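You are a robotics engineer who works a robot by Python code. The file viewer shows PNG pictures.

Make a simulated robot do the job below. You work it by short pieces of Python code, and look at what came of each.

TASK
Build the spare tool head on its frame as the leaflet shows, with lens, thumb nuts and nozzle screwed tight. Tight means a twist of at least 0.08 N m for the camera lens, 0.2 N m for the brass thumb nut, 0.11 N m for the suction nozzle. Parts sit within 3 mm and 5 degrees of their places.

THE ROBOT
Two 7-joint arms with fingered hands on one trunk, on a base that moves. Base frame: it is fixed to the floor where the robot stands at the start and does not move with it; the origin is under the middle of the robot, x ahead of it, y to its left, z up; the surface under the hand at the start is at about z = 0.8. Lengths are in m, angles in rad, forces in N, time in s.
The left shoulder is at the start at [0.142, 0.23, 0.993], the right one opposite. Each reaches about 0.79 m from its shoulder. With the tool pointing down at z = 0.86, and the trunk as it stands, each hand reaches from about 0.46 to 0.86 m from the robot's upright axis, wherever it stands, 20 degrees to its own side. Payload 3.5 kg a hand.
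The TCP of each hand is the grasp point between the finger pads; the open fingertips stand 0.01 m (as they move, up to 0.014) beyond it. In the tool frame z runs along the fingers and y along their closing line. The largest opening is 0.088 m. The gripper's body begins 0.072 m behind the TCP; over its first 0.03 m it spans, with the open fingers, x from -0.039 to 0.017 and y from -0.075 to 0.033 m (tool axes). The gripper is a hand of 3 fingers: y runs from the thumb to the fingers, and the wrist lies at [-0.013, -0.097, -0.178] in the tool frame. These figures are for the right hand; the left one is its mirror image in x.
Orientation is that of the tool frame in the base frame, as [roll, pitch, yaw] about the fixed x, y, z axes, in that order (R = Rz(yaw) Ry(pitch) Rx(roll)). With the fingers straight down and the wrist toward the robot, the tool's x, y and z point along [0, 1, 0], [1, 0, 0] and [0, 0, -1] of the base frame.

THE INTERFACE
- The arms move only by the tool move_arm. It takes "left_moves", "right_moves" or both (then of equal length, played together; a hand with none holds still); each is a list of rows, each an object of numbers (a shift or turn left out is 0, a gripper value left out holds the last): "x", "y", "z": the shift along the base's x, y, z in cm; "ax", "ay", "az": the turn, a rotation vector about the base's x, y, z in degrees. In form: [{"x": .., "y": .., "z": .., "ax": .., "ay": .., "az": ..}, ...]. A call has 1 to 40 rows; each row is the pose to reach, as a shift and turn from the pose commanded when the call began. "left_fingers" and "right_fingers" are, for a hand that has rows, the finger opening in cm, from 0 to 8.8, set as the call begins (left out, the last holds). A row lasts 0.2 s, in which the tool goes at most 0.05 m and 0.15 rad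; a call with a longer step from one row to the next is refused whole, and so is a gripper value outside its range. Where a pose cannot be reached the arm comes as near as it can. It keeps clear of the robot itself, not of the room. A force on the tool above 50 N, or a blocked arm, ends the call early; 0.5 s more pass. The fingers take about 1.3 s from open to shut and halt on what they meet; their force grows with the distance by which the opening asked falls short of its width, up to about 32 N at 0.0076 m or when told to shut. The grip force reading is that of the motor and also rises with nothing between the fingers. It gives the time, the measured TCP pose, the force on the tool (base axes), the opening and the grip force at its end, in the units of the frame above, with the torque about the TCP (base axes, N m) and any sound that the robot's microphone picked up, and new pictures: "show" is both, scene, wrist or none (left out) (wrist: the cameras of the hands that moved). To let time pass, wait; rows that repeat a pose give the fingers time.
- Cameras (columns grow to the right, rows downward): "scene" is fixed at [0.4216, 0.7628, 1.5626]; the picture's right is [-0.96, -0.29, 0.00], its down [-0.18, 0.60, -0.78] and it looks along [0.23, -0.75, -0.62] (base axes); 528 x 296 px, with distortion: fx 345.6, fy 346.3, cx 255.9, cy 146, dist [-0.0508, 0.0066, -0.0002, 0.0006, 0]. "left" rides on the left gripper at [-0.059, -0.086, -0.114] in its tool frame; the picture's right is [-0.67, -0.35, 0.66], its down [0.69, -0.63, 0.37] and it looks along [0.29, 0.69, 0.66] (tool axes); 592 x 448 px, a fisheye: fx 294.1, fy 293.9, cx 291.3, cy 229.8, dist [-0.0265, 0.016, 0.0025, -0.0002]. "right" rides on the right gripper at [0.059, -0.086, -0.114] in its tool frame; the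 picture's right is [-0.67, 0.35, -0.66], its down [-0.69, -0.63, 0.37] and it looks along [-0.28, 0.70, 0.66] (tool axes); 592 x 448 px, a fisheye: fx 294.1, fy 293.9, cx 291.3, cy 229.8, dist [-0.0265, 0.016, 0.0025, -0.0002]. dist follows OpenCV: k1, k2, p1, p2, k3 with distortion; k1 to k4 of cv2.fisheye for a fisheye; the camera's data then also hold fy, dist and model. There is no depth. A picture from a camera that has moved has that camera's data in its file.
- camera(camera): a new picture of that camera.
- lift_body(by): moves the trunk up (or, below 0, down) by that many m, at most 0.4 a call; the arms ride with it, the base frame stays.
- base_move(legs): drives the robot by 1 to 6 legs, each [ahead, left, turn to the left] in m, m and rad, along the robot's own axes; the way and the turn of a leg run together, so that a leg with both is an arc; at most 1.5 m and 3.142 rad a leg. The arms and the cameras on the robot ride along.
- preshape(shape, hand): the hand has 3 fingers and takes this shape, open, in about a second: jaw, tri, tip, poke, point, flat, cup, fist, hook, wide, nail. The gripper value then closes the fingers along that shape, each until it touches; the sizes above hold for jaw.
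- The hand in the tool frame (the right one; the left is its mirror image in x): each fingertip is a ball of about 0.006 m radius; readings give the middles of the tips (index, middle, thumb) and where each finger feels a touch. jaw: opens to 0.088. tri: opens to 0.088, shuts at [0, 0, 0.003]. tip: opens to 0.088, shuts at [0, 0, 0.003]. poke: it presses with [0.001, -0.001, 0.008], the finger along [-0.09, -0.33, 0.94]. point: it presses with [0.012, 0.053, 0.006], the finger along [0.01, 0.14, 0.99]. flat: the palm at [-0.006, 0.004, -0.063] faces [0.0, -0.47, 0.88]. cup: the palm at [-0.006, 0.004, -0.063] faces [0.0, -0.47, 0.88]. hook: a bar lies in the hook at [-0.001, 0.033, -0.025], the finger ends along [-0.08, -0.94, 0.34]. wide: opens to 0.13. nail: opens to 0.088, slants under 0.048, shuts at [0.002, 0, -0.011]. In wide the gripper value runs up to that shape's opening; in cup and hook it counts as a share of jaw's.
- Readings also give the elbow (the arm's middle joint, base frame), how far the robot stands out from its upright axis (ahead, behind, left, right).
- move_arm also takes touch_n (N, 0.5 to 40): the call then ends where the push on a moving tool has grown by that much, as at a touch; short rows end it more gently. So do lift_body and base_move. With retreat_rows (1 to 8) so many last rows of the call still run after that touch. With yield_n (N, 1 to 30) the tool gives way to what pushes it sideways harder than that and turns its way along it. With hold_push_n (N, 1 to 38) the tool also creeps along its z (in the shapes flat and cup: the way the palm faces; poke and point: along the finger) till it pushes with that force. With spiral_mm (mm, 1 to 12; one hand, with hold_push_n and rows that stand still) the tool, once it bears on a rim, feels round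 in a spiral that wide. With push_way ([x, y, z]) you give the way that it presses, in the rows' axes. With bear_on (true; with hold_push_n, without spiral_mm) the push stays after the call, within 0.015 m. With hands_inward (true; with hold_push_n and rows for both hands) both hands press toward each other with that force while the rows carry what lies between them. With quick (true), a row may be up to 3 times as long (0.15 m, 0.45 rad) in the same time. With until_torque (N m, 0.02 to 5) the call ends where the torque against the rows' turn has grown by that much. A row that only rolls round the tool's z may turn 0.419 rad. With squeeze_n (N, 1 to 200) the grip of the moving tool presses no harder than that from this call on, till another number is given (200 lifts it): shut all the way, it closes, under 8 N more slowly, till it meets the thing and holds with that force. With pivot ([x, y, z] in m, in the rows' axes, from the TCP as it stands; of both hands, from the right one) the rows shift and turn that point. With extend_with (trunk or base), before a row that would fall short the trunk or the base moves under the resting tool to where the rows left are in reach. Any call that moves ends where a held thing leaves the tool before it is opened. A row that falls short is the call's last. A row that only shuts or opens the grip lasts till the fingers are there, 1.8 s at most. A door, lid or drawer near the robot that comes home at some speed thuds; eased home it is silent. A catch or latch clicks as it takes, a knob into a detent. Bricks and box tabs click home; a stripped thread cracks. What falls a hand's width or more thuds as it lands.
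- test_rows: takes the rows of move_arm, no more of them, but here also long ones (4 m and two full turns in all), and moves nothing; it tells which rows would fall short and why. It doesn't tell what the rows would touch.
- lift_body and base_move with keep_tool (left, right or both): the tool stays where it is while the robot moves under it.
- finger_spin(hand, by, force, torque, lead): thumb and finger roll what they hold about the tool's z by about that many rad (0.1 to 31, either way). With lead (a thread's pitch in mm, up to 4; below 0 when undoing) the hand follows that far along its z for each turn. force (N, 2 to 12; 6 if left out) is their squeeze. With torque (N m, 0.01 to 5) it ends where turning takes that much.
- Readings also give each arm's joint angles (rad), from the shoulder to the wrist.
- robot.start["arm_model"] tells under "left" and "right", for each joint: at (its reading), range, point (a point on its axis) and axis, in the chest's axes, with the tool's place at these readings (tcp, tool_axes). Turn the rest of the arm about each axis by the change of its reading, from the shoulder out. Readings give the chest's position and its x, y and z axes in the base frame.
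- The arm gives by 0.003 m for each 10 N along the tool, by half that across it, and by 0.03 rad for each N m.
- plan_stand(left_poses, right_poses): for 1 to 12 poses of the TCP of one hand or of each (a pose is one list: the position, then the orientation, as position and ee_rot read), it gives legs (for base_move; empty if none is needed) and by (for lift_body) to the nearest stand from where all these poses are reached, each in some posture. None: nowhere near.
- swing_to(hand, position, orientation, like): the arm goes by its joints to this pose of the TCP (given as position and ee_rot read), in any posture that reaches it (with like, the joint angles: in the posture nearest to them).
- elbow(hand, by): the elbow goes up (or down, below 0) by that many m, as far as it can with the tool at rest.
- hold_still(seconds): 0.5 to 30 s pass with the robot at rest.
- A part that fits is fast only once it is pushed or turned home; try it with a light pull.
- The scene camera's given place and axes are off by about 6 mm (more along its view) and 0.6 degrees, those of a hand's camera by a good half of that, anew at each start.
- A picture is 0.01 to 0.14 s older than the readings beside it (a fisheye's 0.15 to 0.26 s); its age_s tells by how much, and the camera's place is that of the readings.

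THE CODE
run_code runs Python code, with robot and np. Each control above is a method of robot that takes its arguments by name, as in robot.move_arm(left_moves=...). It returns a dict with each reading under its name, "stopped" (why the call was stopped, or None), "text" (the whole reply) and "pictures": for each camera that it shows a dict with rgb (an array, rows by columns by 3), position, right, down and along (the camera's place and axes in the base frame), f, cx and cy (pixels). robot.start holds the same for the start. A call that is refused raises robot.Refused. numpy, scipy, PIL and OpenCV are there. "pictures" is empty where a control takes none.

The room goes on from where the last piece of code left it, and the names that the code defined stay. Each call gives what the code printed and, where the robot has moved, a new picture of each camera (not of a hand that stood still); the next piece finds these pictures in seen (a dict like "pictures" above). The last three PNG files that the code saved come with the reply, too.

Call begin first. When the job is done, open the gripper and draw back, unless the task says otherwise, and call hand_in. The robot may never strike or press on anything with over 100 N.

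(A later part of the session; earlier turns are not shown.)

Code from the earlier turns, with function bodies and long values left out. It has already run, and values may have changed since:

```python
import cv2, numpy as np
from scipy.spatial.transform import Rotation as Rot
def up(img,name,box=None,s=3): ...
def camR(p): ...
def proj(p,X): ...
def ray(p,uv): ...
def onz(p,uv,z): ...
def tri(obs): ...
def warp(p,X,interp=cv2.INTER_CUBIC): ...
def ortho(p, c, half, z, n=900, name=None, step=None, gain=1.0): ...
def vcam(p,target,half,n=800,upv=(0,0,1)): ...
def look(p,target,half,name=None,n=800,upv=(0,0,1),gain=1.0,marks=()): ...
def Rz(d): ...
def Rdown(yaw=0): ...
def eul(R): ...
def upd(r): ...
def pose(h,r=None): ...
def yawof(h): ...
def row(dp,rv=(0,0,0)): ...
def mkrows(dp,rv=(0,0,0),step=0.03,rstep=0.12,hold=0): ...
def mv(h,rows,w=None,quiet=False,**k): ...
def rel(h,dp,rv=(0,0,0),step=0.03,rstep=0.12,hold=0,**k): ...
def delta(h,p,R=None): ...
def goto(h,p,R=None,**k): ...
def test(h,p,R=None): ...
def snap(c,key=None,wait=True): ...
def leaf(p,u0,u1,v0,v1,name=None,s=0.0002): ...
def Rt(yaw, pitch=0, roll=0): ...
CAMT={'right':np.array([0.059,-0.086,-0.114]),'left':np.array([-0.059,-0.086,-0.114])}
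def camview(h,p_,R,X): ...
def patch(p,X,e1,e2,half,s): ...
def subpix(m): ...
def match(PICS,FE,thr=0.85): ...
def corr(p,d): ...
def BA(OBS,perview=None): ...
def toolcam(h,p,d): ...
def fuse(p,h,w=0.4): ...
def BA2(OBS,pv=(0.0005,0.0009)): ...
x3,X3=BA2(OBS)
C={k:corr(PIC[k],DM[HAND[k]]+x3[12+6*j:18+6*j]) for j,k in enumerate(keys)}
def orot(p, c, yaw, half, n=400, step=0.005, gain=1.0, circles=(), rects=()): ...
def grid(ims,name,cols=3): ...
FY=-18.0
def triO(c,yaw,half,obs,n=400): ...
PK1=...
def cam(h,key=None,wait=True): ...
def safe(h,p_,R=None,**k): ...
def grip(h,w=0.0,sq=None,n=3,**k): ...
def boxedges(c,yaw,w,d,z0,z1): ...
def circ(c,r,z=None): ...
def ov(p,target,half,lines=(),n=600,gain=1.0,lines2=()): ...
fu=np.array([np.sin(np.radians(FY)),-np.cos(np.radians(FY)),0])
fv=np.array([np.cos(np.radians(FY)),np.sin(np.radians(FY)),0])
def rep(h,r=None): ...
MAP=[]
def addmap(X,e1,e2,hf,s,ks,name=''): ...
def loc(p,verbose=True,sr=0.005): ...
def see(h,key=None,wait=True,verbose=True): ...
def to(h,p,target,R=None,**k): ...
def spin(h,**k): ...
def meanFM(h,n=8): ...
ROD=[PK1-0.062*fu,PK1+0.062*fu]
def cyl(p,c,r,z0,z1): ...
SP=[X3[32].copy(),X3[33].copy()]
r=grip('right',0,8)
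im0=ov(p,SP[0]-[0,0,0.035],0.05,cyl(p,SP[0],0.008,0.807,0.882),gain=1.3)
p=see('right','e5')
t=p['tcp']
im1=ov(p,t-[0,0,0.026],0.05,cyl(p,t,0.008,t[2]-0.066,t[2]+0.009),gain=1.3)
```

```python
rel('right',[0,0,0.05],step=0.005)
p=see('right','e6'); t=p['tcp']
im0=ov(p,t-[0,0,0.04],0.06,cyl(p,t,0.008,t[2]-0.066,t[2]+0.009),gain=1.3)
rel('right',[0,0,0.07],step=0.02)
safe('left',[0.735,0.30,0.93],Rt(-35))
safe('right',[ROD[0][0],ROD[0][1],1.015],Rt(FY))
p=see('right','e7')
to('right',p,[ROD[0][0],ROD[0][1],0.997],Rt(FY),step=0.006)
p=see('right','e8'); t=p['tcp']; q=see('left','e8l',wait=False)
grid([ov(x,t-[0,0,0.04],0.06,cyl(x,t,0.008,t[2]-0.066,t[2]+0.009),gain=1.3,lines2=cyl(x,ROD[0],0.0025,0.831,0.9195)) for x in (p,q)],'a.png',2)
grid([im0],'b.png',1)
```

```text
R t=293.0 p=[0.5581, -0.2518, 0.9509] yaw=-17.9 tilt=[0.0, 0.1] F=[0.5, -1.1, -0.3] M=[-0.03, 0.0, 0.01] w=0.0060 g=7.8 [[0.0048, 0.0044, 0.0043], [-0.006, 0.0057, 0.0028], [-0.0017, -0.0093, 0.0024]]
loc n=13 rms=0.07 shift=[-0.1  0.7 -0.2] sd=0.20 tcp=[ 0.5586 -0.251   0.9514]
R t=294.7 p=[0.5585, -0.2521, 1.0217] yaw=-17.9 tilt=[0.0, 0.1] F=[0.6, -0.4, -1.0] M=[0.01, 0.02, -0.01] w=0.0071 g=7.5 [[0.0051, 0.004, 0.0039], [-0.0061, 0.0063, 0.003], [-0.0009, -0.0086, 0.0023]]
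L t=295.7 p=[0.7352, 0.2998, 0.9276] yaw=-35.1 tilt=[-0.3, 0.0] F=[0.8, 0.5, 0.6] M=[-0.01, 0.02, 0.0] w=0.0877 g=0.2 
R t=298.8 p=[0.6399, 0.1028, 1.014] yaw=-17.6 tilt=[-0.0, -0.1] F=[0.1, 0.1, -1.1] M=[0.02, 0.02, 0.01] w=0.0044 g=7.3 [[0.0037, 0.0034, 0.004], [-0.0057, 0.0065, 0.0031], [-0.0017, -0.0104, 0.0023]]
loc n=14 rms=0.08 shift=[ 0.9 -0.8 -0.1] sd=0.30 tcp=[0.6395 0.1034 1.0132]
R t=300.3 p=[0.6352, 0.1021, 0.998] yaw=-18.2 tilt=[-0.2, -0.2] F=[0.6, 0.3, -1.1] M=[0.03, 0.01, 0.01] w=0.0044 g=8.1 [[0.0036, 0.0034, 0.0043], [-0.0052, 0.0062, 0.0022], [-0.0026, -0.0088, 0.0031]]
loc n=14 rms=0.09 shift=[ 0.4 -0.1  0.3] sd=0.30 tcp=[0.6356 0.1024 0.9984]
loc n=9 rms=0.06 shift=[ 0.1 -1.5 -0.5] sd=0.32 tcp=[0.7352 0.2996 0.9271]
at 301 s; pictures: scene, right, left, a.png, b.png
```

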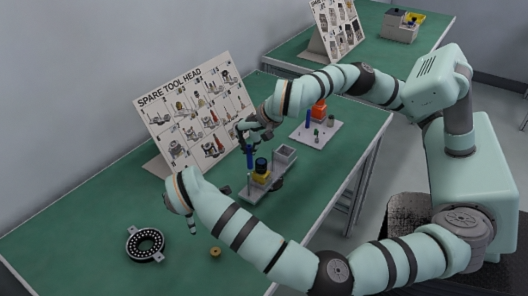

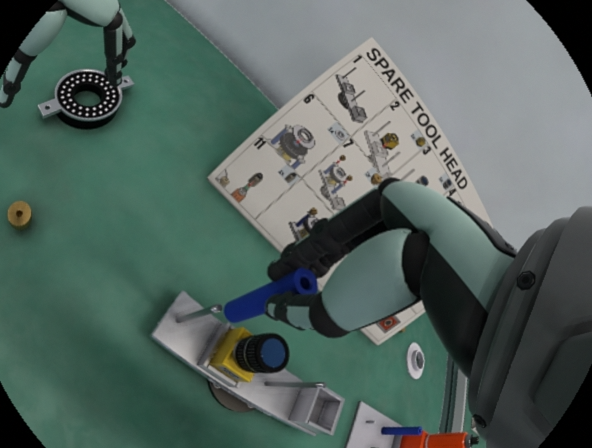

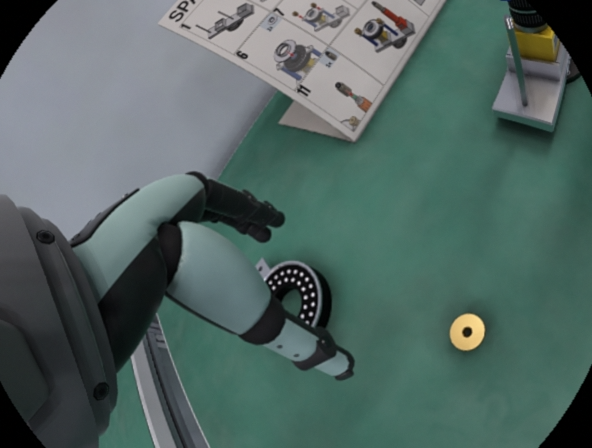

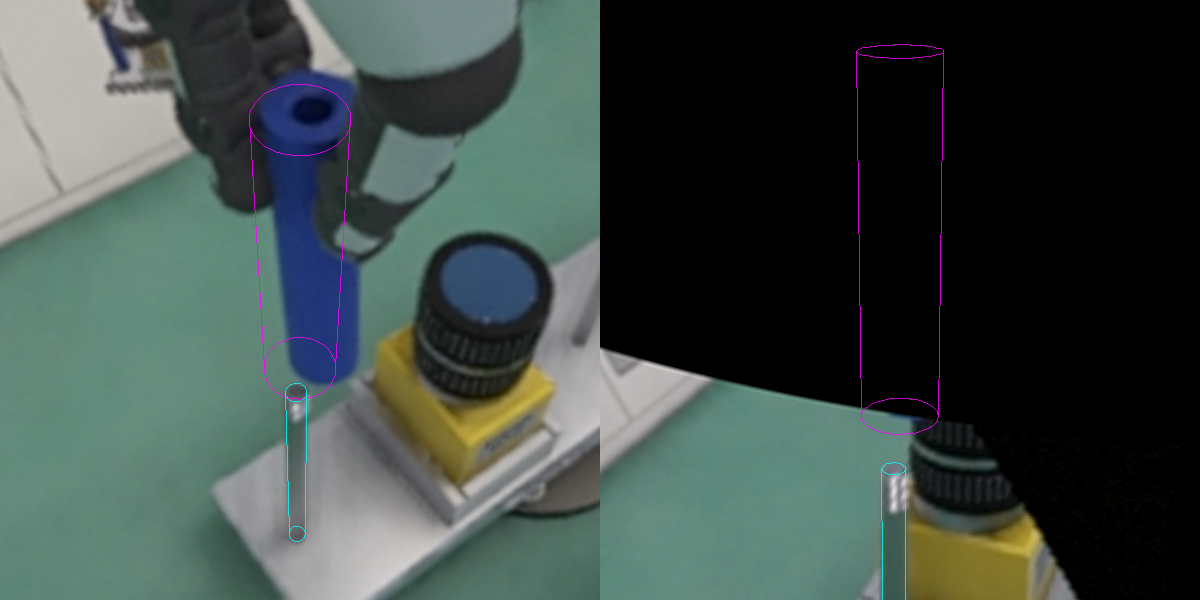

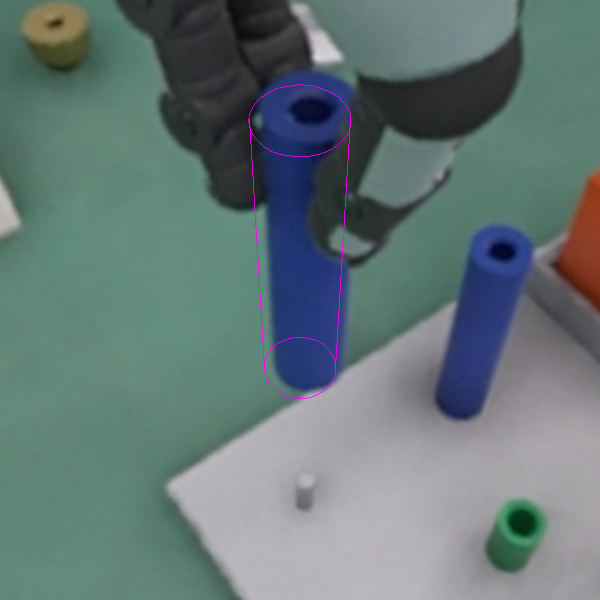

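```python
def obs_pose(h,target,az,el,dist,yaw,pitch,roll=0):
    a=np.radians(az); e=np.radians(el)
    c=np.array(target)-dist*np.array([np.cos(a)*np.cos(e),np.sin(a)*np.cos(e),-np.sin(e)])
    R=Rt(yaw,pitch,roll); return c-R@CAMT[h],R
TG=ROD[0]+[0,0,0.02]
for az,el,dist,yaw,pitch,roll in [(-100,12,0.2,-75,-30,0),(-95,12,0.2,-70,-35,0),(-90,12,0.2,-60,-35,0),(-100,12,0.18,-70,-40,0),(-105,10,0.18,-75,-45,0),(-105,10,0.18,-75,-30,-20)]:
    p_,R=obs_pose('left',TG,az,el,dist,yaw,pitch,roll)
    print(np.round(p_,3),camview('left',p_,R,np.array([TG-[0,0,0.03],TG+[0,0,0.06]]))[1].tolist(),test('left',p_,R).split('\n')[0][:160])
```

```text
[0.762 0.183 0.925] [[464.0, 114.0], [368.0, 11.0]] left hand would fall short: row 7 (row 7: the arm is stretched; short by 0.006 m and 0.052 rad; the last pose is in reach with the trunk moved by -0.05 m; with 
[0.756 0.189 0.937] [[481.0, 132.0], [386.0, 28.0]] every row is in reach
[0.756 0.21  0.937] [[500.0, 118.0], [404.0, 10.0]] every row is in reach
[0.771 0.165 0.944] [[521.0, 139.0], [413.0, 20.0]] every row is in reach
[0.776 0.152 0.95 ] [[532.0, 148.0], [423.0, 31.0]] left hand would fall short: row 8 (row 8: the arm is stretched; short by 0.014 m and 0.087 rad; the last pose is in reach with the trunk moved by -0.05 m; with 
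[0.735 0.144 0.903] [[439.0, 172.0], [370.0, 37.0]] left hand would fall short: row 6, 7, 8 (row 6: the arm is stretched; short by 0.006 m and 0.035 rad; no clear posture reaches the last pose from here; it does
at 301 s; pictures: scene
```

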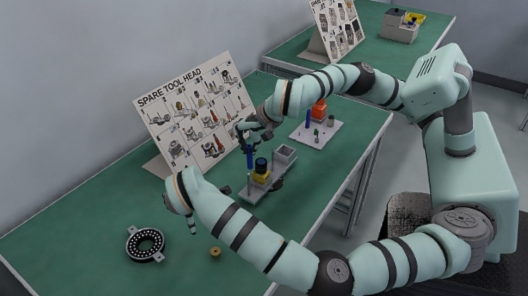

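```python
p_,R=obs_pose('left',TG,-95,12,0.2,-70,-35,0)
safe('left',p_,R,w=0.02,step=0.025,rstep=0.1)
p=see('right','e9'); t=p['tcp']; q=see('left','e9l',wait=False); rep('right')
grid([ov(x,t-[0,0,0.04],0.06,cyl(x,t,0.008,t[2]-0.066,t[2]+0.009),gain=1.3,lines2=cyl(x,ROD[0],0.0025,0.831,0.9195)) for x in (p,q)],'a.png',2)
```

```text
L t=303.6 p=[0.7549, 0.187, 0.9396] yaw=-70.3 tilt=[-32.7, -12.1] F=[-0.4, 0.1, -0.2] M=[0.0, 0.0, -0.03] w=0.0191 g=0.1 
loc n=13 rms=0.07 shift=[ 0.3 -0.3  0.2] sd=0.29 tcp=[0.6356 0.1022 0.9984]
loc n=20 rms=0.09 shift=[ 0.7  0.7 -0.6] sd=0.31 tcp=[0.7553 0.1882 0.939 ]
R t=304.1 p=[0.6353, 0.1021, 0.9983] yaw=-18.2 tilt=[-0.1, -0.1] F=[-0.06, -0.1, -0.24] M=[-0.01, 0.0, -0.02] w=0.0058 g=7.9 [[0.0047, 0.0025, 0.0043], [-0.0054, 0.0057, 0.0027], [-0.0015, -0.0091, 0.002]]
at 304 s; pictures: scene, left, a.png
```

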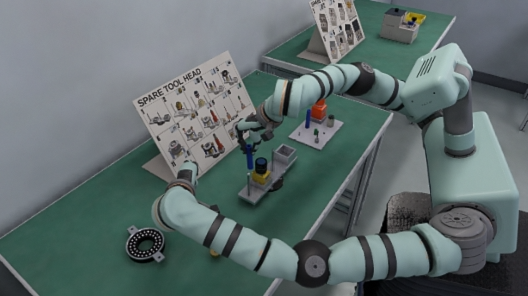

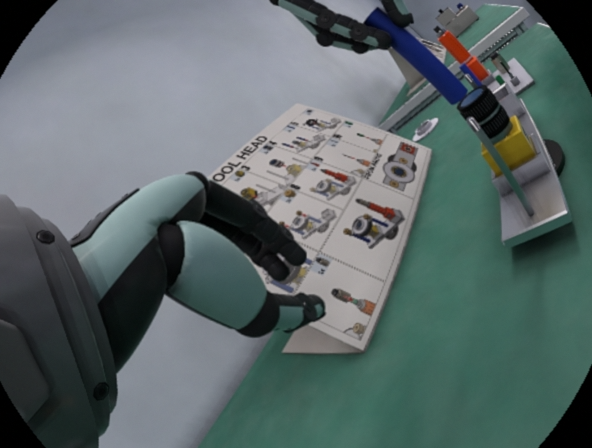

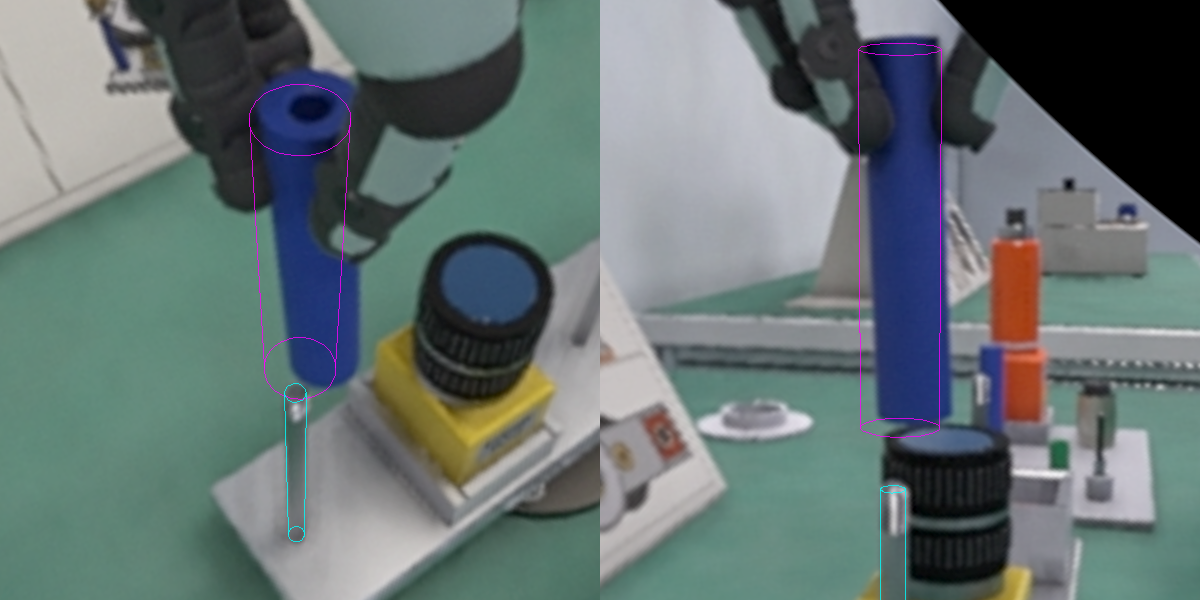

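```python
def blue(im):
    im=im.astype(float); return (im[...,2]-0.5*(im[...,0]+im[...,1]))/(im.sum(-1)+30)
def centerline(p,c,z0,z1,score,halfw=0.016,thr=None,show=None):
    mid=np.array([c[0],c[1],(z0+z1)/2]); v=vcam(p,mid,0.05,600); sc=cv2.GaussianBlur(score(v['rgb']),(0,0),1.0)
    a=proj(v,[c[0],c[1],z0]); b=proj(v,[c[0],c[1],z1]); pts=[]
    hw=int(halfw*6000)
    for y in range(int(min(a[1],b[1])),int(max(a[1],b[1])),2):
        s=sc[y,300-hw:300+hw]; hi=np.percentile(s,85) if thr is None else None
        i=np.argmax(np.convolve(s,np.ones(11)/11,'same'))
        th=thr if thr is not None else 0.5*(hi+np.percentile(s,10))
        if s[i]<th: continue
        l=i
        while l>0 and s[l]>th: l-=1
        r=i
        while r<len(s)-1 and s[r]>th: r+=1
        if l==0 or r==len(s)-1: continue
        xl=l+(th-s[l])/(s[l+1]-s[l]); xr=r-(th-s[r])/(s[r-1]-s[r])
        pts.append((y,300-hw+(xl+xr)/2,xr-xl))
    pts=np.array(pts); k=np.ones(len(pts),bool)
    for _ in range(4):
        cw=np.polyfit(pts[k,0],pts[k,2],1); co=np.polyfit(pts[k,0],pts[k,1],1)
        e=np.hypot(pts[:,2]-np.polyval(cw,pts[:,0]),2*(pts[:,1]-np.polyval(co,pts[:,0]))); k=e<max(1.0,np.percentile(e,70))
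    ys=pts[[0,-1],0]; d=[ray(v,(np.polyval(co,y),y)) for y in ys]
    n=np.cross(d[0],d[1]); n/=np.linalg.norm(n)
    print('   line: n=%d width=%.1f mm res=%.2f'%(k.sum(),np.median(pts[:,2])/6,np.median(e)/6))
    return n,n@p['position']
def axis_at(planes,z):
    A=np.array([n[:2] for n,d in planes]); b=np.array([d-n[2]*z for n,d in planes])
    return np.r_[np.linalg.lstsq(A,b,rcond=None)[0],z]
def spacer_axis(p,q,zb):
    t=p['tcp']
    pl=[centerline(p,t,zb+0.002,t[2]-0.041,blue),centerline(q,t,zb+0.006,t[2]-0.018,blue)]
    B=axis_at(pl,zb); T_=axis_at(pl,t[2]); a=(T_-B)/np.linalg.norm(T_-B)
    print('bottom',np.round(B,4),'at tcp',np.round(T_-t,4),'tilt deg',np.round(np.degrees(a[:2]),2))
    return B,a
zb=t[2]-0.0645
B,a=spacer_axis(p,q,zb)
print(B-ROD[0])
```

```text
line: n=36 width=14.7 mm res=0.04
   line: n=84 width=14.4 mm res=0.15
bottom [0.632  0.0979 0.9339] at tcp [-0.0006 -0.0026  0.    ] tilt deg [2.68 1.53]
[-0.0050175  -0.00419506  0.01491242]
at 304 s; pictures: none, as the robot has not moved
```

```python
def align(h,p,B,a,target,**k):
    rv=np.cross(a,[0,0,1.]); Bn=p['tcp']+Rot.from_rotvec(rv).apply(B-p['tcp'])
    return rel(h,np.array(target)-Bn,rv,**k)
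align('right',p,B,a,[ROD[0][0],ROD[0][1],0.924],step=0.004,rstep=0.02)
p=see('right','e10'); t=p['tcp']; q=see('left','e10l',wait=False)
B,a=spacer_axis(p,q,t[2]-0.0645); print(B-ROD[0])
grid([ov(x,ROD[0]+[0,0,0.01],0.03,cyl(x,B,0.0073,B[2],B[2]+0.05),gain=1.3,lines2=cyl(x,ROD[0],0.0025,0.831,0.9195)) for x in (p,q)],'a.png',2)
```

```text
R t=305.2 p=[0.6361, 0.1045, 0.9896] yaw=-18.2 tilt=[1.3, -2.5] F=[0.7, 0.2, -0.7] M=[0.0, 0.05, 0.01] w=0.0059 g=7.8 [[0.0049, 0.0023, 0.0047], [-0.0059, 0.0064, 0.0031], [-0.0018, -0.0095, 0.0021]]
loc n=13 rms=0.05 shift=[ 0.1 -1.1 -0.5] sd=0.35 tcp=[0.6375 0.1046 0.9897]
loc n=20 rms=0.09 shift=[ 0.7  0.5 -0.6] sd=0.31 tcp=[0.7553 0.1882 0.939 ]
   line: n=36 width=14.8 mm res=0.06
   line: n=84 width=14.6 mm res=0.10
bottom [0.6367 0.1021 0.9252] at tcp [-0.0007 -0.0026  0.    ] tilt deg [ 0.06 -0.05]
[-2.53884526e-04  3.89344421e-06  6.23216055e-03]
at 306 s; pictures: scene, right, a.png
```

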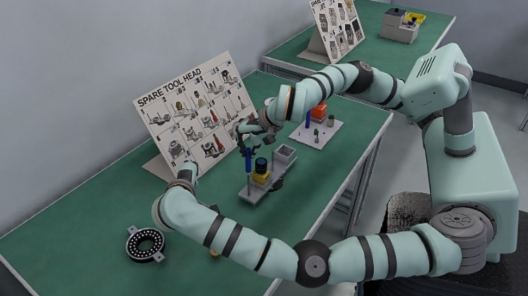

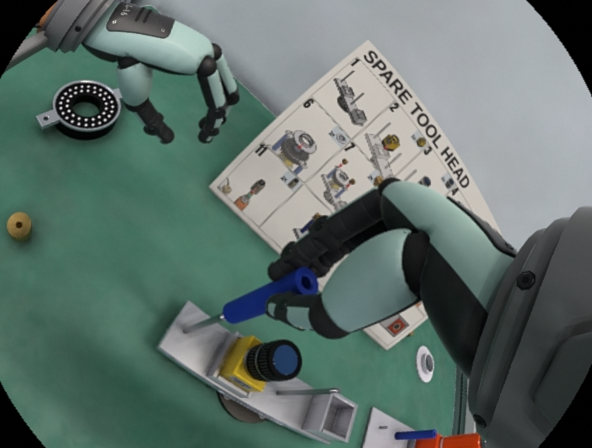

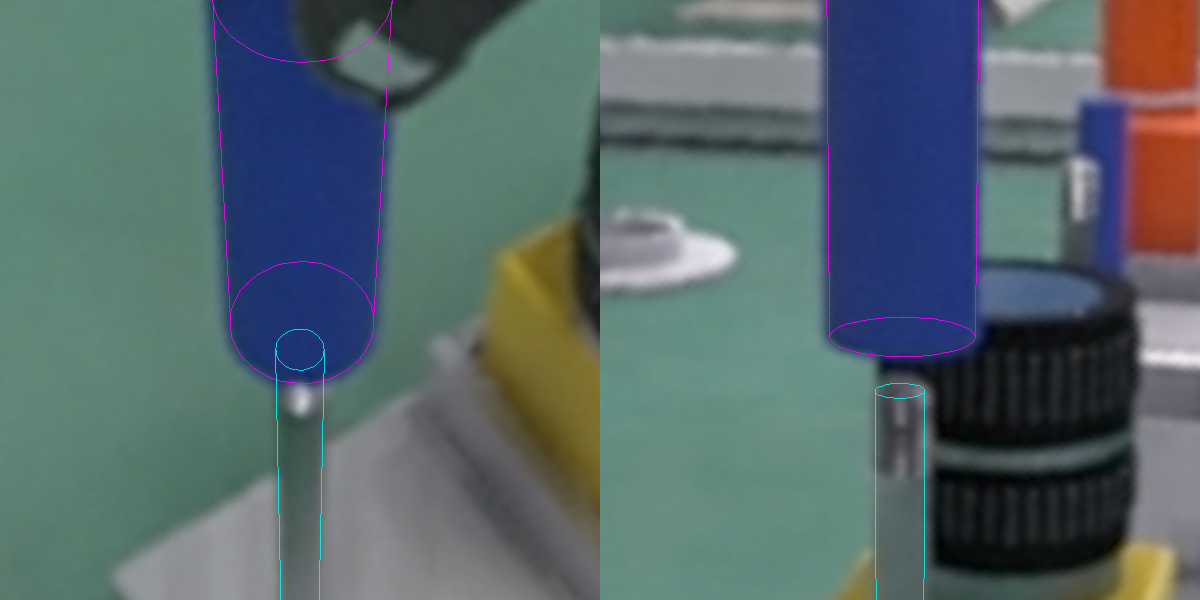

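```python
r=rel('right',[0,0,-0.022],step=0.002,touch_n=2.5)
p=see('right','e11'); t=p['tcp']; q=see('left','e11l',wait=False)
B,a=spacer_axis(p,q,t[2]-0.0645); print(B-ROD[0])
im=ov(q,ROD[0]+[0,0,0.0],0.06,gain=1.3,lines2=cyl(q,ROD[0],0.0025,0.831,0.9195))
ok = r['stopped'] is None and np.linalg.norm((B-ROD[0])[:2])<0.0012 and np.degrees(np.linalg.norm(a[:2]))<1.5
if ok:
    r=rel('right',[0,0,-0.078],step=0.004,touch_n=3)
    p=see('right','e12'); q=see('left','e12l',wait=False)
grid([im,ov(q,ROD[0]-[0,0,0.035],0.06,gain=1.3,lines2=cyl(q,ROD[0],0.0025,0.831,0.9195))],'a.png',2)
```

```text
R t=309.0 p=[0.6375, 0.1028, 0.967] yaw=-18.1 tilt=[1.5, -2.9] F=[-0.4, 0.4, -0.1] M=[0.01, -0.05, -0.01] w=0.0059 g=8.5 [[0.0051, 0.0031, 0.0035], [-0.0061, 0.0062, 0.0029], [-0.0018, -0.0092, 0.0028]]
loc n=16 rms=0.08 shift=[-0.7 -1.   0.3] sd=0.30 tcp=[0.6366 0.1029 0.9669]
loc n=20 rms=0.09 shift=[ 0.7  0.6 -0.5] sd=0.31 tcp=[0.7554 0.1878 0.9391]
   line: n=36 width=14.8 mm res=0.06
   line: n=82 width=15.2 mm res=0.30
bottom [0.6358 0.1028 0.9024] at tcp [-0.0004 -0.003   0.    ] tilt deg [ 0.36 -2.6 ]
[-0.00121372  0.00079485 -0.01658308]
at 310 s; pictures: scene, right, a.png
```

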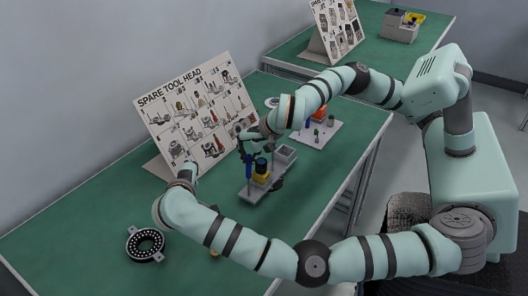

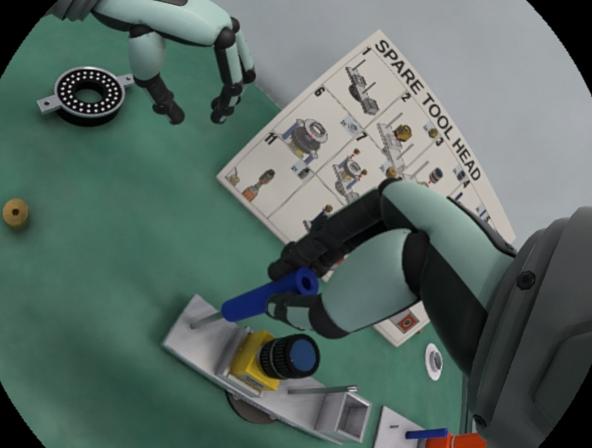

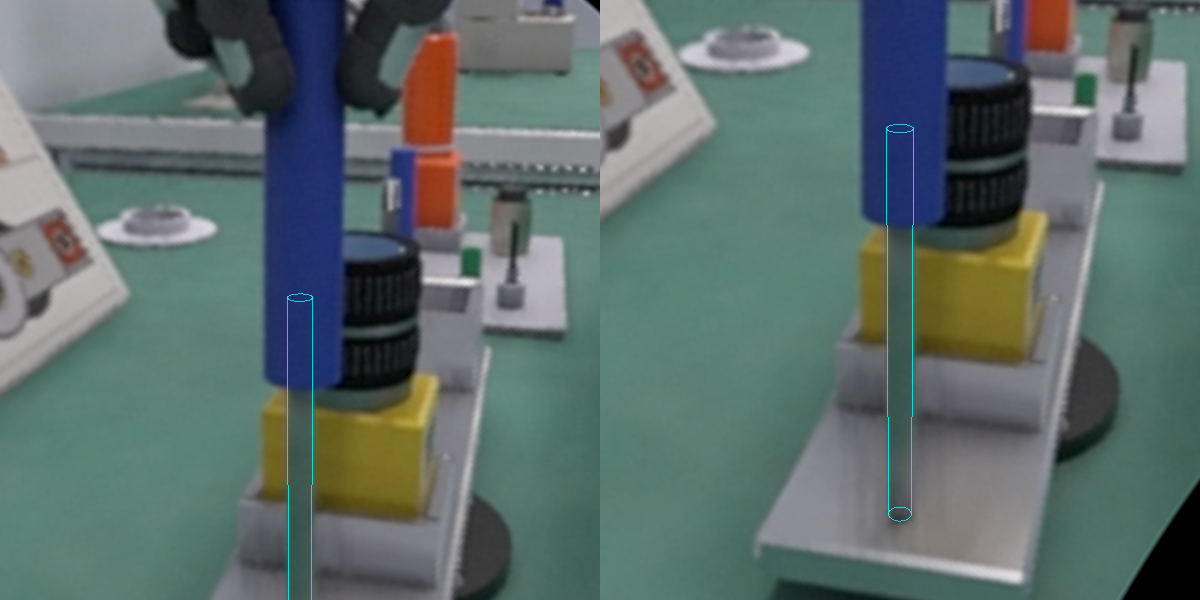

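```python
rel('right',[0.0006,0,-0.002],quiet=True)
r=rel('right',[0,0,-0.076],step=0.004,touch_n=3)
p=see('right','e12'); q=see('left','e12l',wait=False)
grid([ov(x,ROD[0]-[0,0,0.04],0.06,gain=1.3,lines2=cyl(x,ROD[0],0.0025,0.831,0.9195)) for x in (p,q)],'a.png',2)
```

```text
R t=313.5 p=[0.6361, 0.1032, 0.9141] yaw=-18.2 tilt=[1.5, -2.9] F=[0.7, 1.1, -0.3] M=[0.05, -0.02, 0.01] w=0.0057 g=8.4 [[0.005, 0.0025, 0.0042], [-0.0063, 0.0059, 0.0034], [0.0, -0.0086, 0.0016]] stopped in row 15 (right hand): TOUCH
loc n=19 rms=0.07 shift=[ 0.2 -1.   0.1] sd=0.22 tcp=[0.6367 0.1037 0.9141]
loc n=20 rms=0.09 shift=[ 0.8  0.6 -0.5] sd=0.31 tcp=[0.7556 0.1879 0.939 ]
at 314 s; pictures: scene, right, a.png
```

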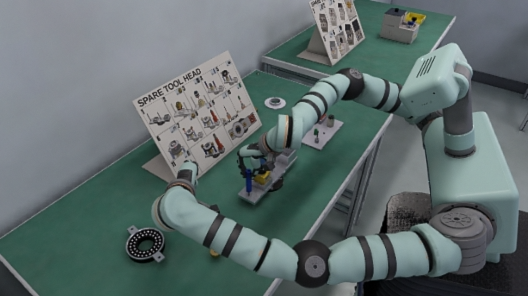

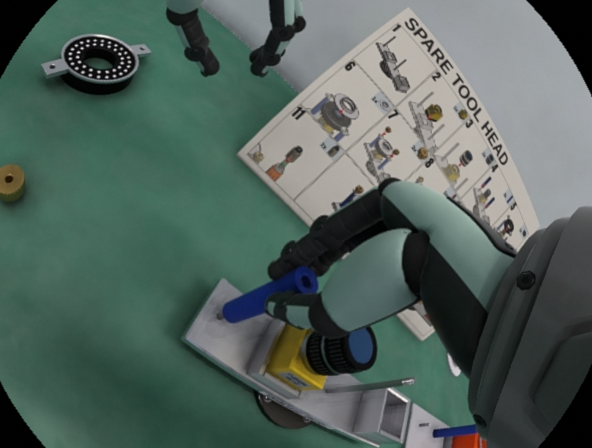

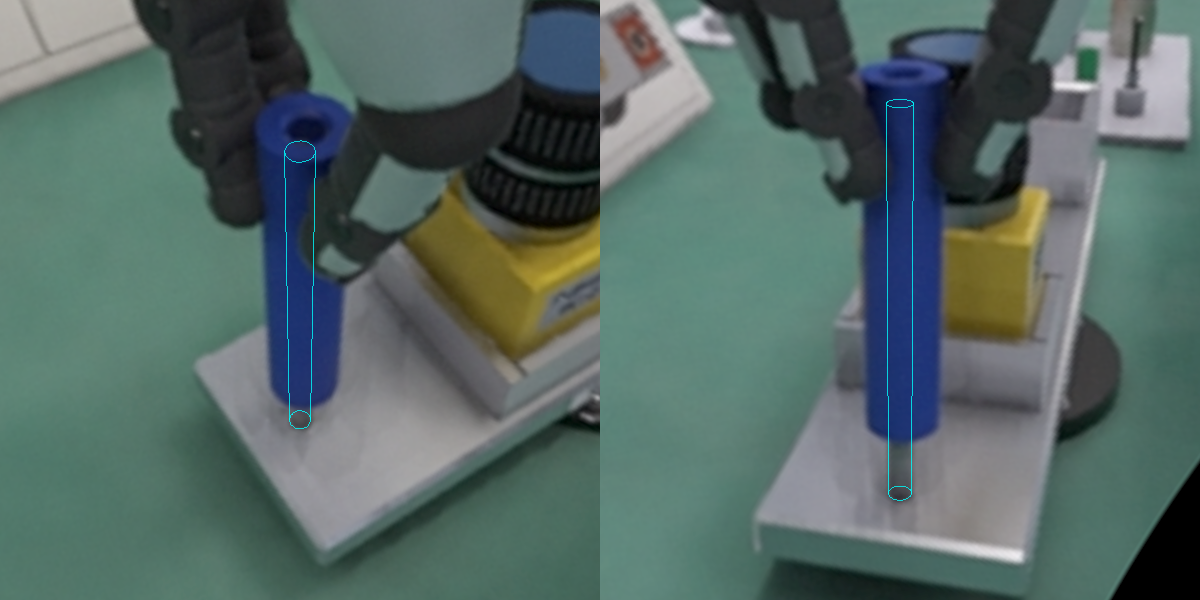

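```python
rel('right',[0.0007,0.0005,-0.001],hold=2)
r=rel('right',[0,0,-0.022],step=0.002,touch_n=3.5)
p=see('right','e12'); q=see('left','e12l',wait=False)
grid([ov(x,ROD[0]-[0,0,0.04],0.06,gain=1.3,lines2=cyl(x,ROD[0],0.0025,0.831,0.9195)) for x in (p,q)],'a.png',2)
```

```text
R t=314.7 p=[0.6389, 0.1043, 0.9136] yaw=-18.2 tilt=[1.5, -2.9] F=[0.23, 0.41, -0.11] M=[0.01, 0.0, 0.02] w=0.0057 g=8.1 [[0.0054, 0.0027, 0.0045], [-0.0059, 0.0068, 0.0027], [-0.0024, -0.0079, 0.0018]]
R t=317.5 p=[0.6372, 0.104, 0.8945] yaw=-18.2 tilt=[1.5, -2.9] F=[1.1, 1.5, 0.7] M=[0.05, 0.0, -0.01] w=0.0063 g=8.1 [[0.0048, 0.0034, 0.0044], [-0.0057, 0.0064, 0.0027], [-0.0011, -0.008, 0.0023]] stopped in row 11 (right hand): TOUCH
loc n=20 rms=0.07 shift=[ 0.5 -0.4 -0.5] sd=0.21 tcp=[0.637  0.1035 0.895 ]
loc n=20 rms=0.09 shift=[ 0.8  0.6 -0.6] sd=0.31 tcp=[0.7555 0.1879 0.939 ]
at 318 s; pictures: scene, right, a.png
```

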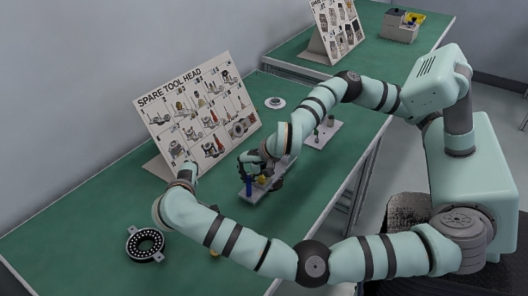

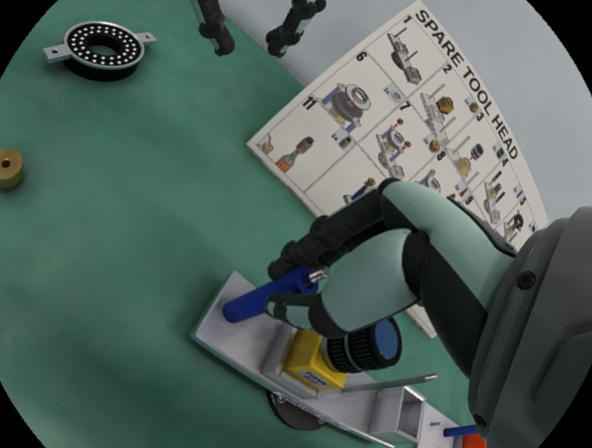

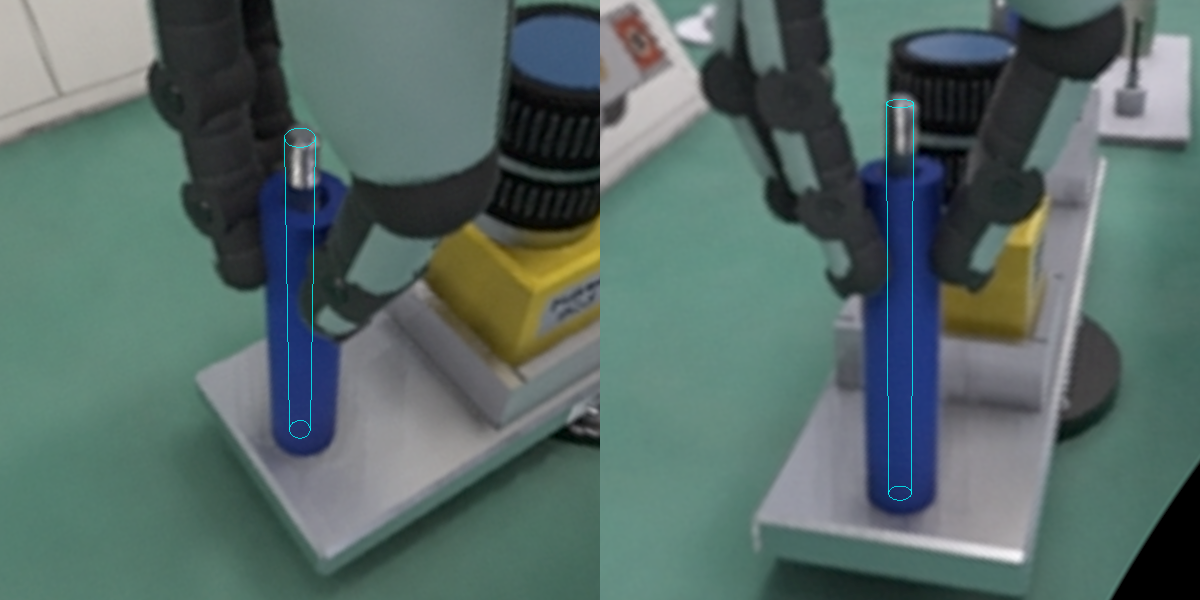

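```python
grip('right',0.032)
rel('right',[0,0,0.05],step=0.008)
safe('right',[0.62,0.05,1.03],Rt(FY))
for k in ('c0','c1','c2','c3'): C[k]=loc(C[k])
OR=np.array([0.5117,-0.3775,0.968])
grid([ov(C[k],OR-[0,0,0.08],0.1,cyl(C[k],OR,0.018,0.87,0.945)+cyl(C[k],OR,0.008,0.955,0.968)+boxedges(OR,FY,0.04,0.04,0.807,0.867),400,gain=1.3) for k in ('r2','r4','r5','c1','c0','e2')],'a.png')
grid([orot(C[k],OR,FY,0.02,400,circles=[0.008],gain=2) for k in ('r0','r1','r2','r4','c1','r5')],'b.png')
```

```text
R t=319.7 p=[0.6369, 0.1036, 0.8944] yaw=-18.2 tilt=[1.5, -2.9] F=[0.48, 0.8, 0.29] M=[-0.01, -0.02, 0.01] w=0.0321 g=0.0 
R t=321.5 p=[0.6374, 0.1037, 0.9453] yaw=-18.2 tilt=[1.5, -2.8] F=[-0.4, 0.2, -0.5] M=[0.02, -0.01, -0.01] w=0.0321 g=0.0 
R t=322.9 p=[0.621, 0.0513, 1.0292] yaw=-18.2 tilt=[0.0, 0.1] F=[-0.5, 0.5, -0.6] M=[-0.01, 0.0, -0.01] w=0.0321 g=0.0 
loc n=3 rms=0.10 shift=[-1.1  0.6 -0.2] sd=0.25 tcp=[ 0.5012 -0.4866  0.8839]
loc n=12 rms=0.09 shift=[-1.4  0.4  0.3] sd=0.27 tcp=[ 0.5    -0.487   0.9592]
loc n=4 rms=0.10 shift=[-0.6  0.3  0.1] sd=0.45 tcp=[ 0.5966 -0.4884  0.9194]
loc: none
at 323 s; pictures: scene, right, a.png, b.png
```

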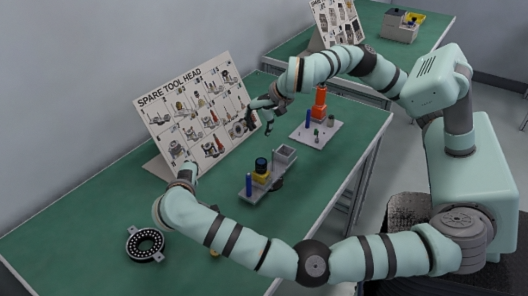

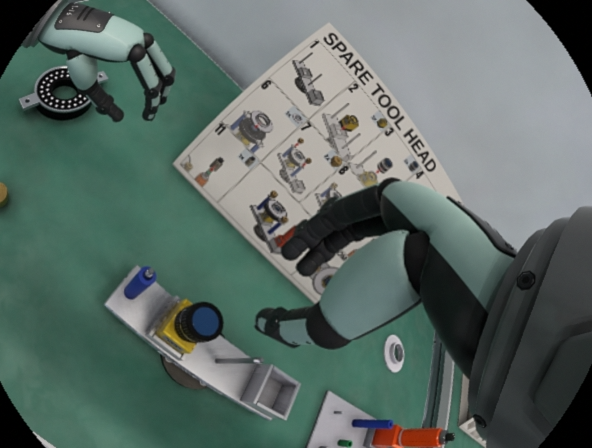

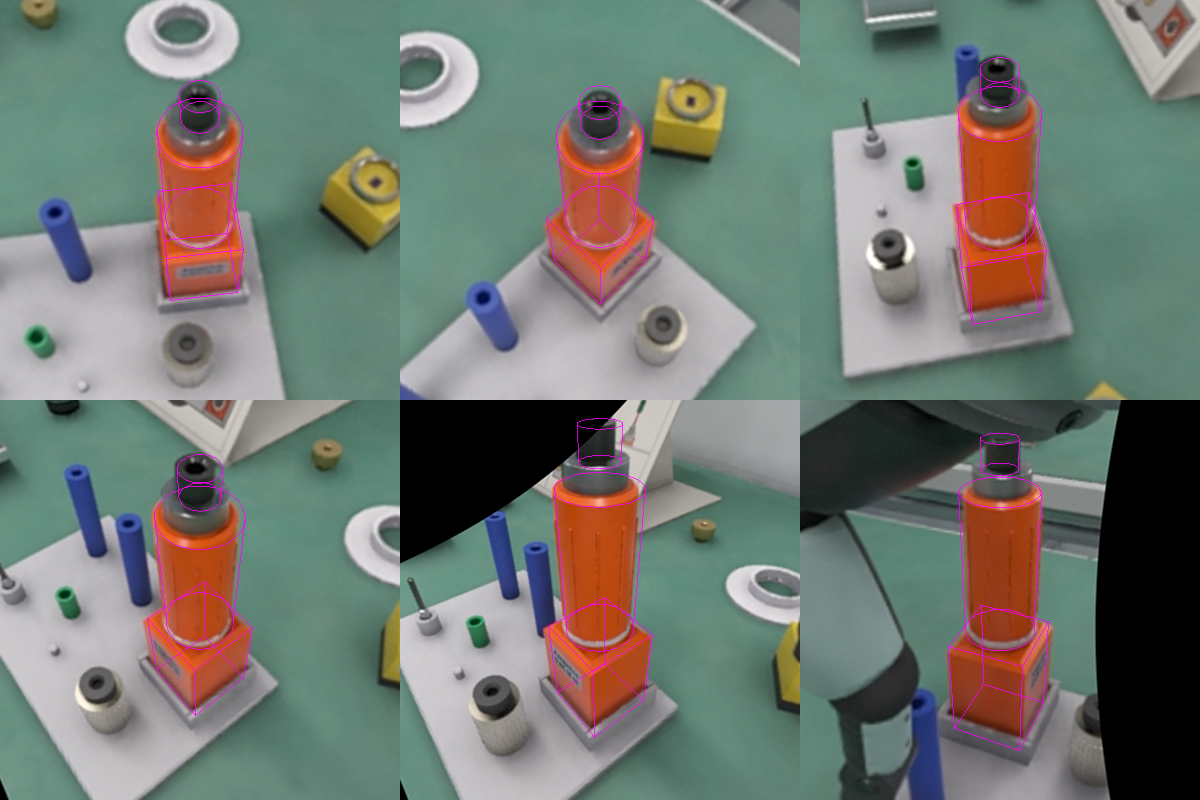

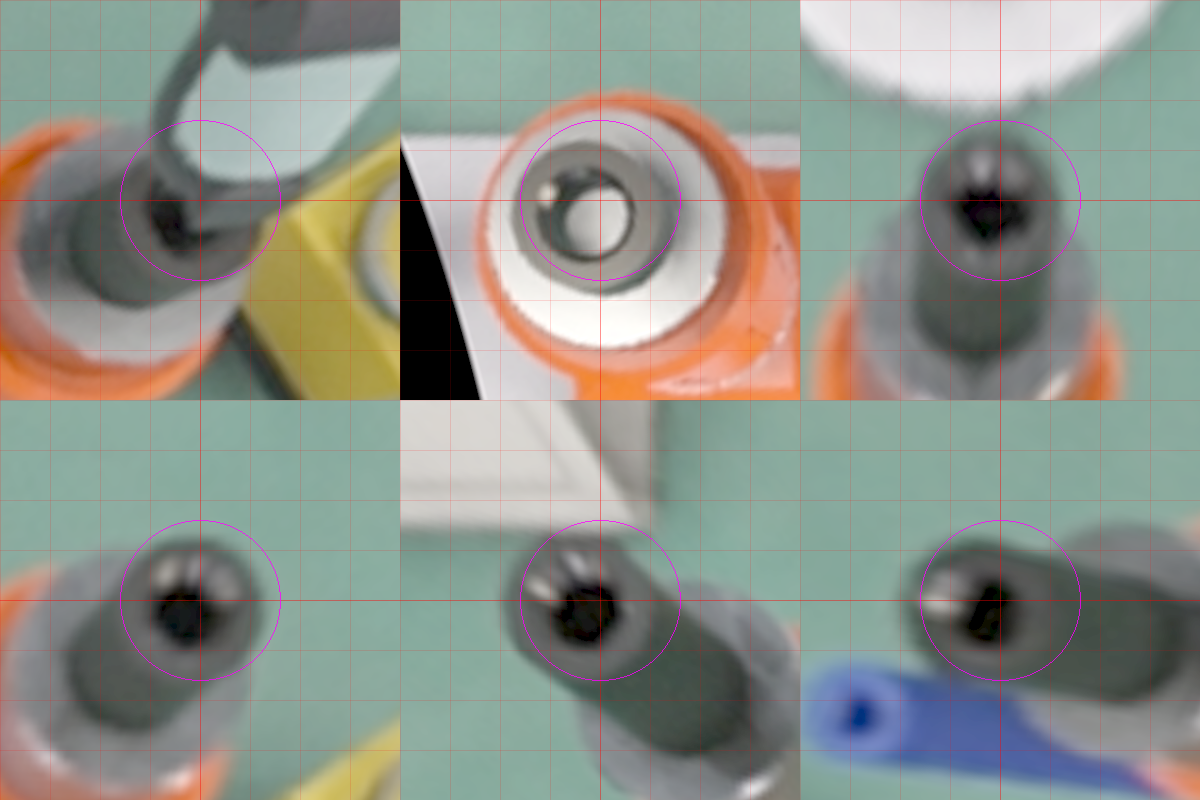

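```python
OR=OR-0.0016*fu-0.001*fv
safe('right',[SP[1][0],SP[1][1],1.02],Rt(-25))
p=see('right','f0')
to('right',p,[SP[1][0],SP[1][1],0.96],Rt(-25),step=0.02)
p=see('right','f1')
to('right',p,[SP[1][0],SP[1][1],0.91],Rt(-25),step=0.005,touch_n=3)
p=see('right','f2')
grid([orot(C[k],SP[1],FY,0.012,400,circles=[0.003,0.0075]) for k in ('f1','f2','r0')],'a.png')
```

```text
R t=326.0 p=[0.5382, -0.3113, 1.0218] yaw=-25.0 tilt=[0.1, 0.0] F=[0.6, 0.0, 0.2] M=[0.01, 0.01, 0.01] w=0.0321 g=0.1 
loc n=15 rms=0.06 shift=[ 0.4 -0.4  0.4] sd=0.23 tcp=[ 0.5378 -0.3102  1.0217]
R t=327.8 p=[0.5386, -0.3113, 0.9593] yaw=-25.0 tilt=[0.1, 0.1] F=[0.1, 0.0, -0.5] M=[0.01, 0.01, 0.01] w=0.0321 g=0.0 
loc n=10 rms=0.10 shift=[-0.3  0.7  1.4] sd=0.21 tcp=[ 0.5378 -0.3113  0.9603]
R t=331.6 p=[0.5401, -0.3085, 0.9085] yaw=-25.1 tilt=[0.1, 0.1] F=[0.8, -0.1, -0.6] M=[-0.01, 0.0, 0.0] w=0.0321 g=0.1 
loc n=7 rms=0.10 shift=[0.4 0.8 0.7] sd=0.18 tcp=[ 0.5395 -0.3074  0.9091]
at 332 s; pictures: scene, right, a.png
```

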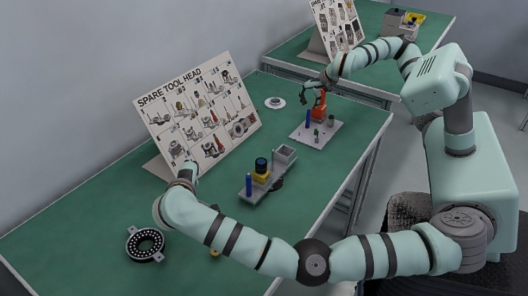

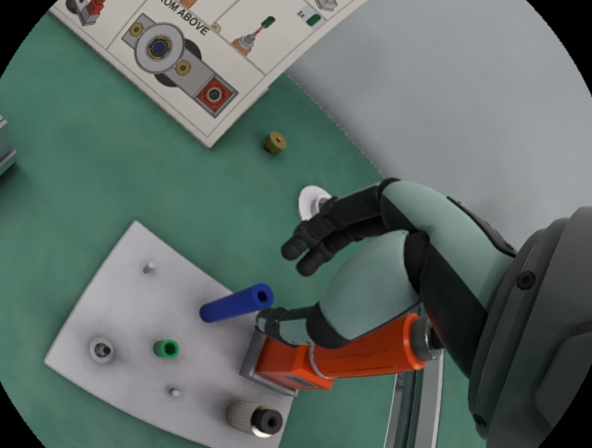

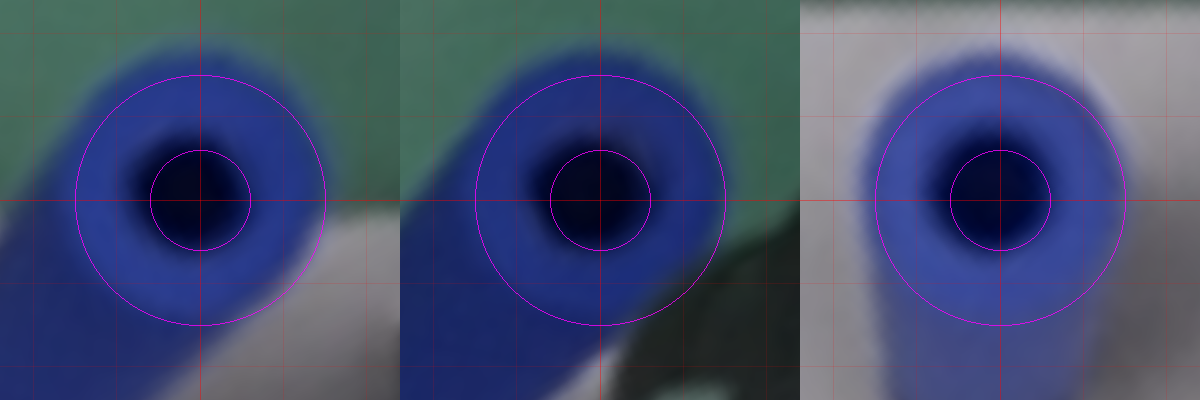

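```python
SP[1]=X3[33]-0.0002*fu+0.0008*fv
MAP[:]=[m for m in MAP if m['name']!='sp2']
to('right',p,[SP[1][0],SP[1][1],0.877],Rt(-25),step=0.004,touch_n=3)
p=see('right','f3')
to('right',p,[SP[1][0],SP[1][1],0.874],Rt(-25),step=0.004,touch_n=3)
p=see('right','f3')
r=grip('right',0,9,n=5); print(r['right_fingertips'])
p=see('right','f4')
rel('right',[0,0,0.03],step=0.004)
rel('right',[0,0,0.11],step=0.012)
safe('right',[ROD[1][0],ROD[1][1],1.012],Rt(FY),step=0.02)
p=see('right','f5')
to('right',p,[ROD[1][0],ROD[1][1],1.0],Rt(FY),step=0.006)
p=see('right','f6'); t=p['tcp']; q=see('left','f6l',wait=False)
grid([ov(x,t-[0,0,0.04],0.06,cyl(x,t,0.0075,t[2]-0.066,t[2]+0.009),gain=1.3,lines2=cyl(x,ROD[1],0.0025,0.831,0.9195)) for x in (p,q)],'a.png',2)
```

```text
R t=334.4 p=[0.5402, -0.311, 0.8774] yaw=-25.1 tilt=[0.1, 0.1] F=[-0.7, -0.3, -0.3] M=[0.02, 0.02, -0.03] w=0.0321 g=0.0 
loc n=3 rms=0.02 shift=[-0.4  0.2 -0.2] sd=0.20 tcp=[ 0.5401 -0.3098  0.8769]
R t=335.6 p=[0.5391, -0.3103, 0.8746] yaw=-25.0 tilt=[0.1, 0.1] F=[0.9, 0.9, -0.1] M=[0.01, -0.01, -0.01] w=0.0321 g=0.1 
loc n=3 rms=0.02 shift=[ 0.3  0.8 -0.4] sd=0.22 tcp=[ 0.5388 -0.3101  0.8743]
R t=338.1 p=[0.5396, -0.3107, 0.874] yaw=-25.1 tilt=[0.1, 0.0] F=[0.0, -0.02, 0.06] M=[0.02, 0.01, -0.01] w=0.0069 g=7.0 [[0.0059, 0.0074, 0.0032], [-0.003, 0.0036, 0.0048], [0.0023, -0.0074, 0.0032]]
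[[0.0069, 0.0122, 0.0027], [-0.0071, 0.0035, 0.0031], [0.0003, -0.0109, 0.0023]]
loc n=3 rms=0.01 shift=[ 0.2  0.8 -0.3] sd=0.21 tcp=[ 0.5388 -0.3102  0.8743]
R t=340.8 p=[0.5394, -0.3125, 0.9048] yaw=-24.7 tilt=[-0.0, -0.3] F=[-0.2, -0.4, -1.8] M=[-0.03, -0.02, 0.03] w=0.0077 g=6.2 [[0.0074, 0.009, 0.0029], [-0.0031, 0.0032, 0.0023], [0.0025, -0.006, 0.0017]]
R t=343.3 p=[0.5399, -0.3093, 1.0154] yaw=-24.7 tilt=[0.0, -0.2] F=[-0.2, 0.8, -0.3] M=[0.02, -0.02, 0.0] w=0.0075 g=6.4 [[0.0063, 0.0087, 0.0033], [-0.0029, 0.0028, 0.0035], [0.0014, -0.0063, 0.0013]]
R t=347.4 p=[0.5978, -0.0166, 1.0101] yaw=-17.9 tilt=[-0.1, -0.0] F=[-0.1, 0.3, 0.2] M=[0.02, 0.0, 0.02] w=0.0054 g=6.2 [[0.0074, 0.0069, 0.0033], [-0.0018, 0.0026, 0.0029], [0.0038, -0.0082, 0.003]]
loc n=21 rms=0.09 shift=[ 0.3  0.5 -0.7] sd=0.28 tcp=[ 0.5979 -0.0164  1.0101]
R t=348.7 p=[0.5988, -0.0168, 0.9986] yaw=-17.9 tilt=[-0.2, 0.0] F=[-1.2, -0.3, -0.1] M=[0.0, 0.01, 0.02] w=0.0054 g=6.3 [[0.007, 0.0076, 0.0028], [-0.0026, 0.0033, 0.0026], [0.0032, -0.0076, 0.0025]]
loc n=22 rms=0.10 shift=[-0.3  0.1 -0.1] sd=0.30 tcp=[ 0.5989 -0.0161  1.0004]
loc n=20 rms=0.09 shift=[ 0.4  0.8 -0.1] sd=0.32 tcp=[0.7554 0.1876 0.9392]
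at 349 s; pictures: scene, right, a.png
```

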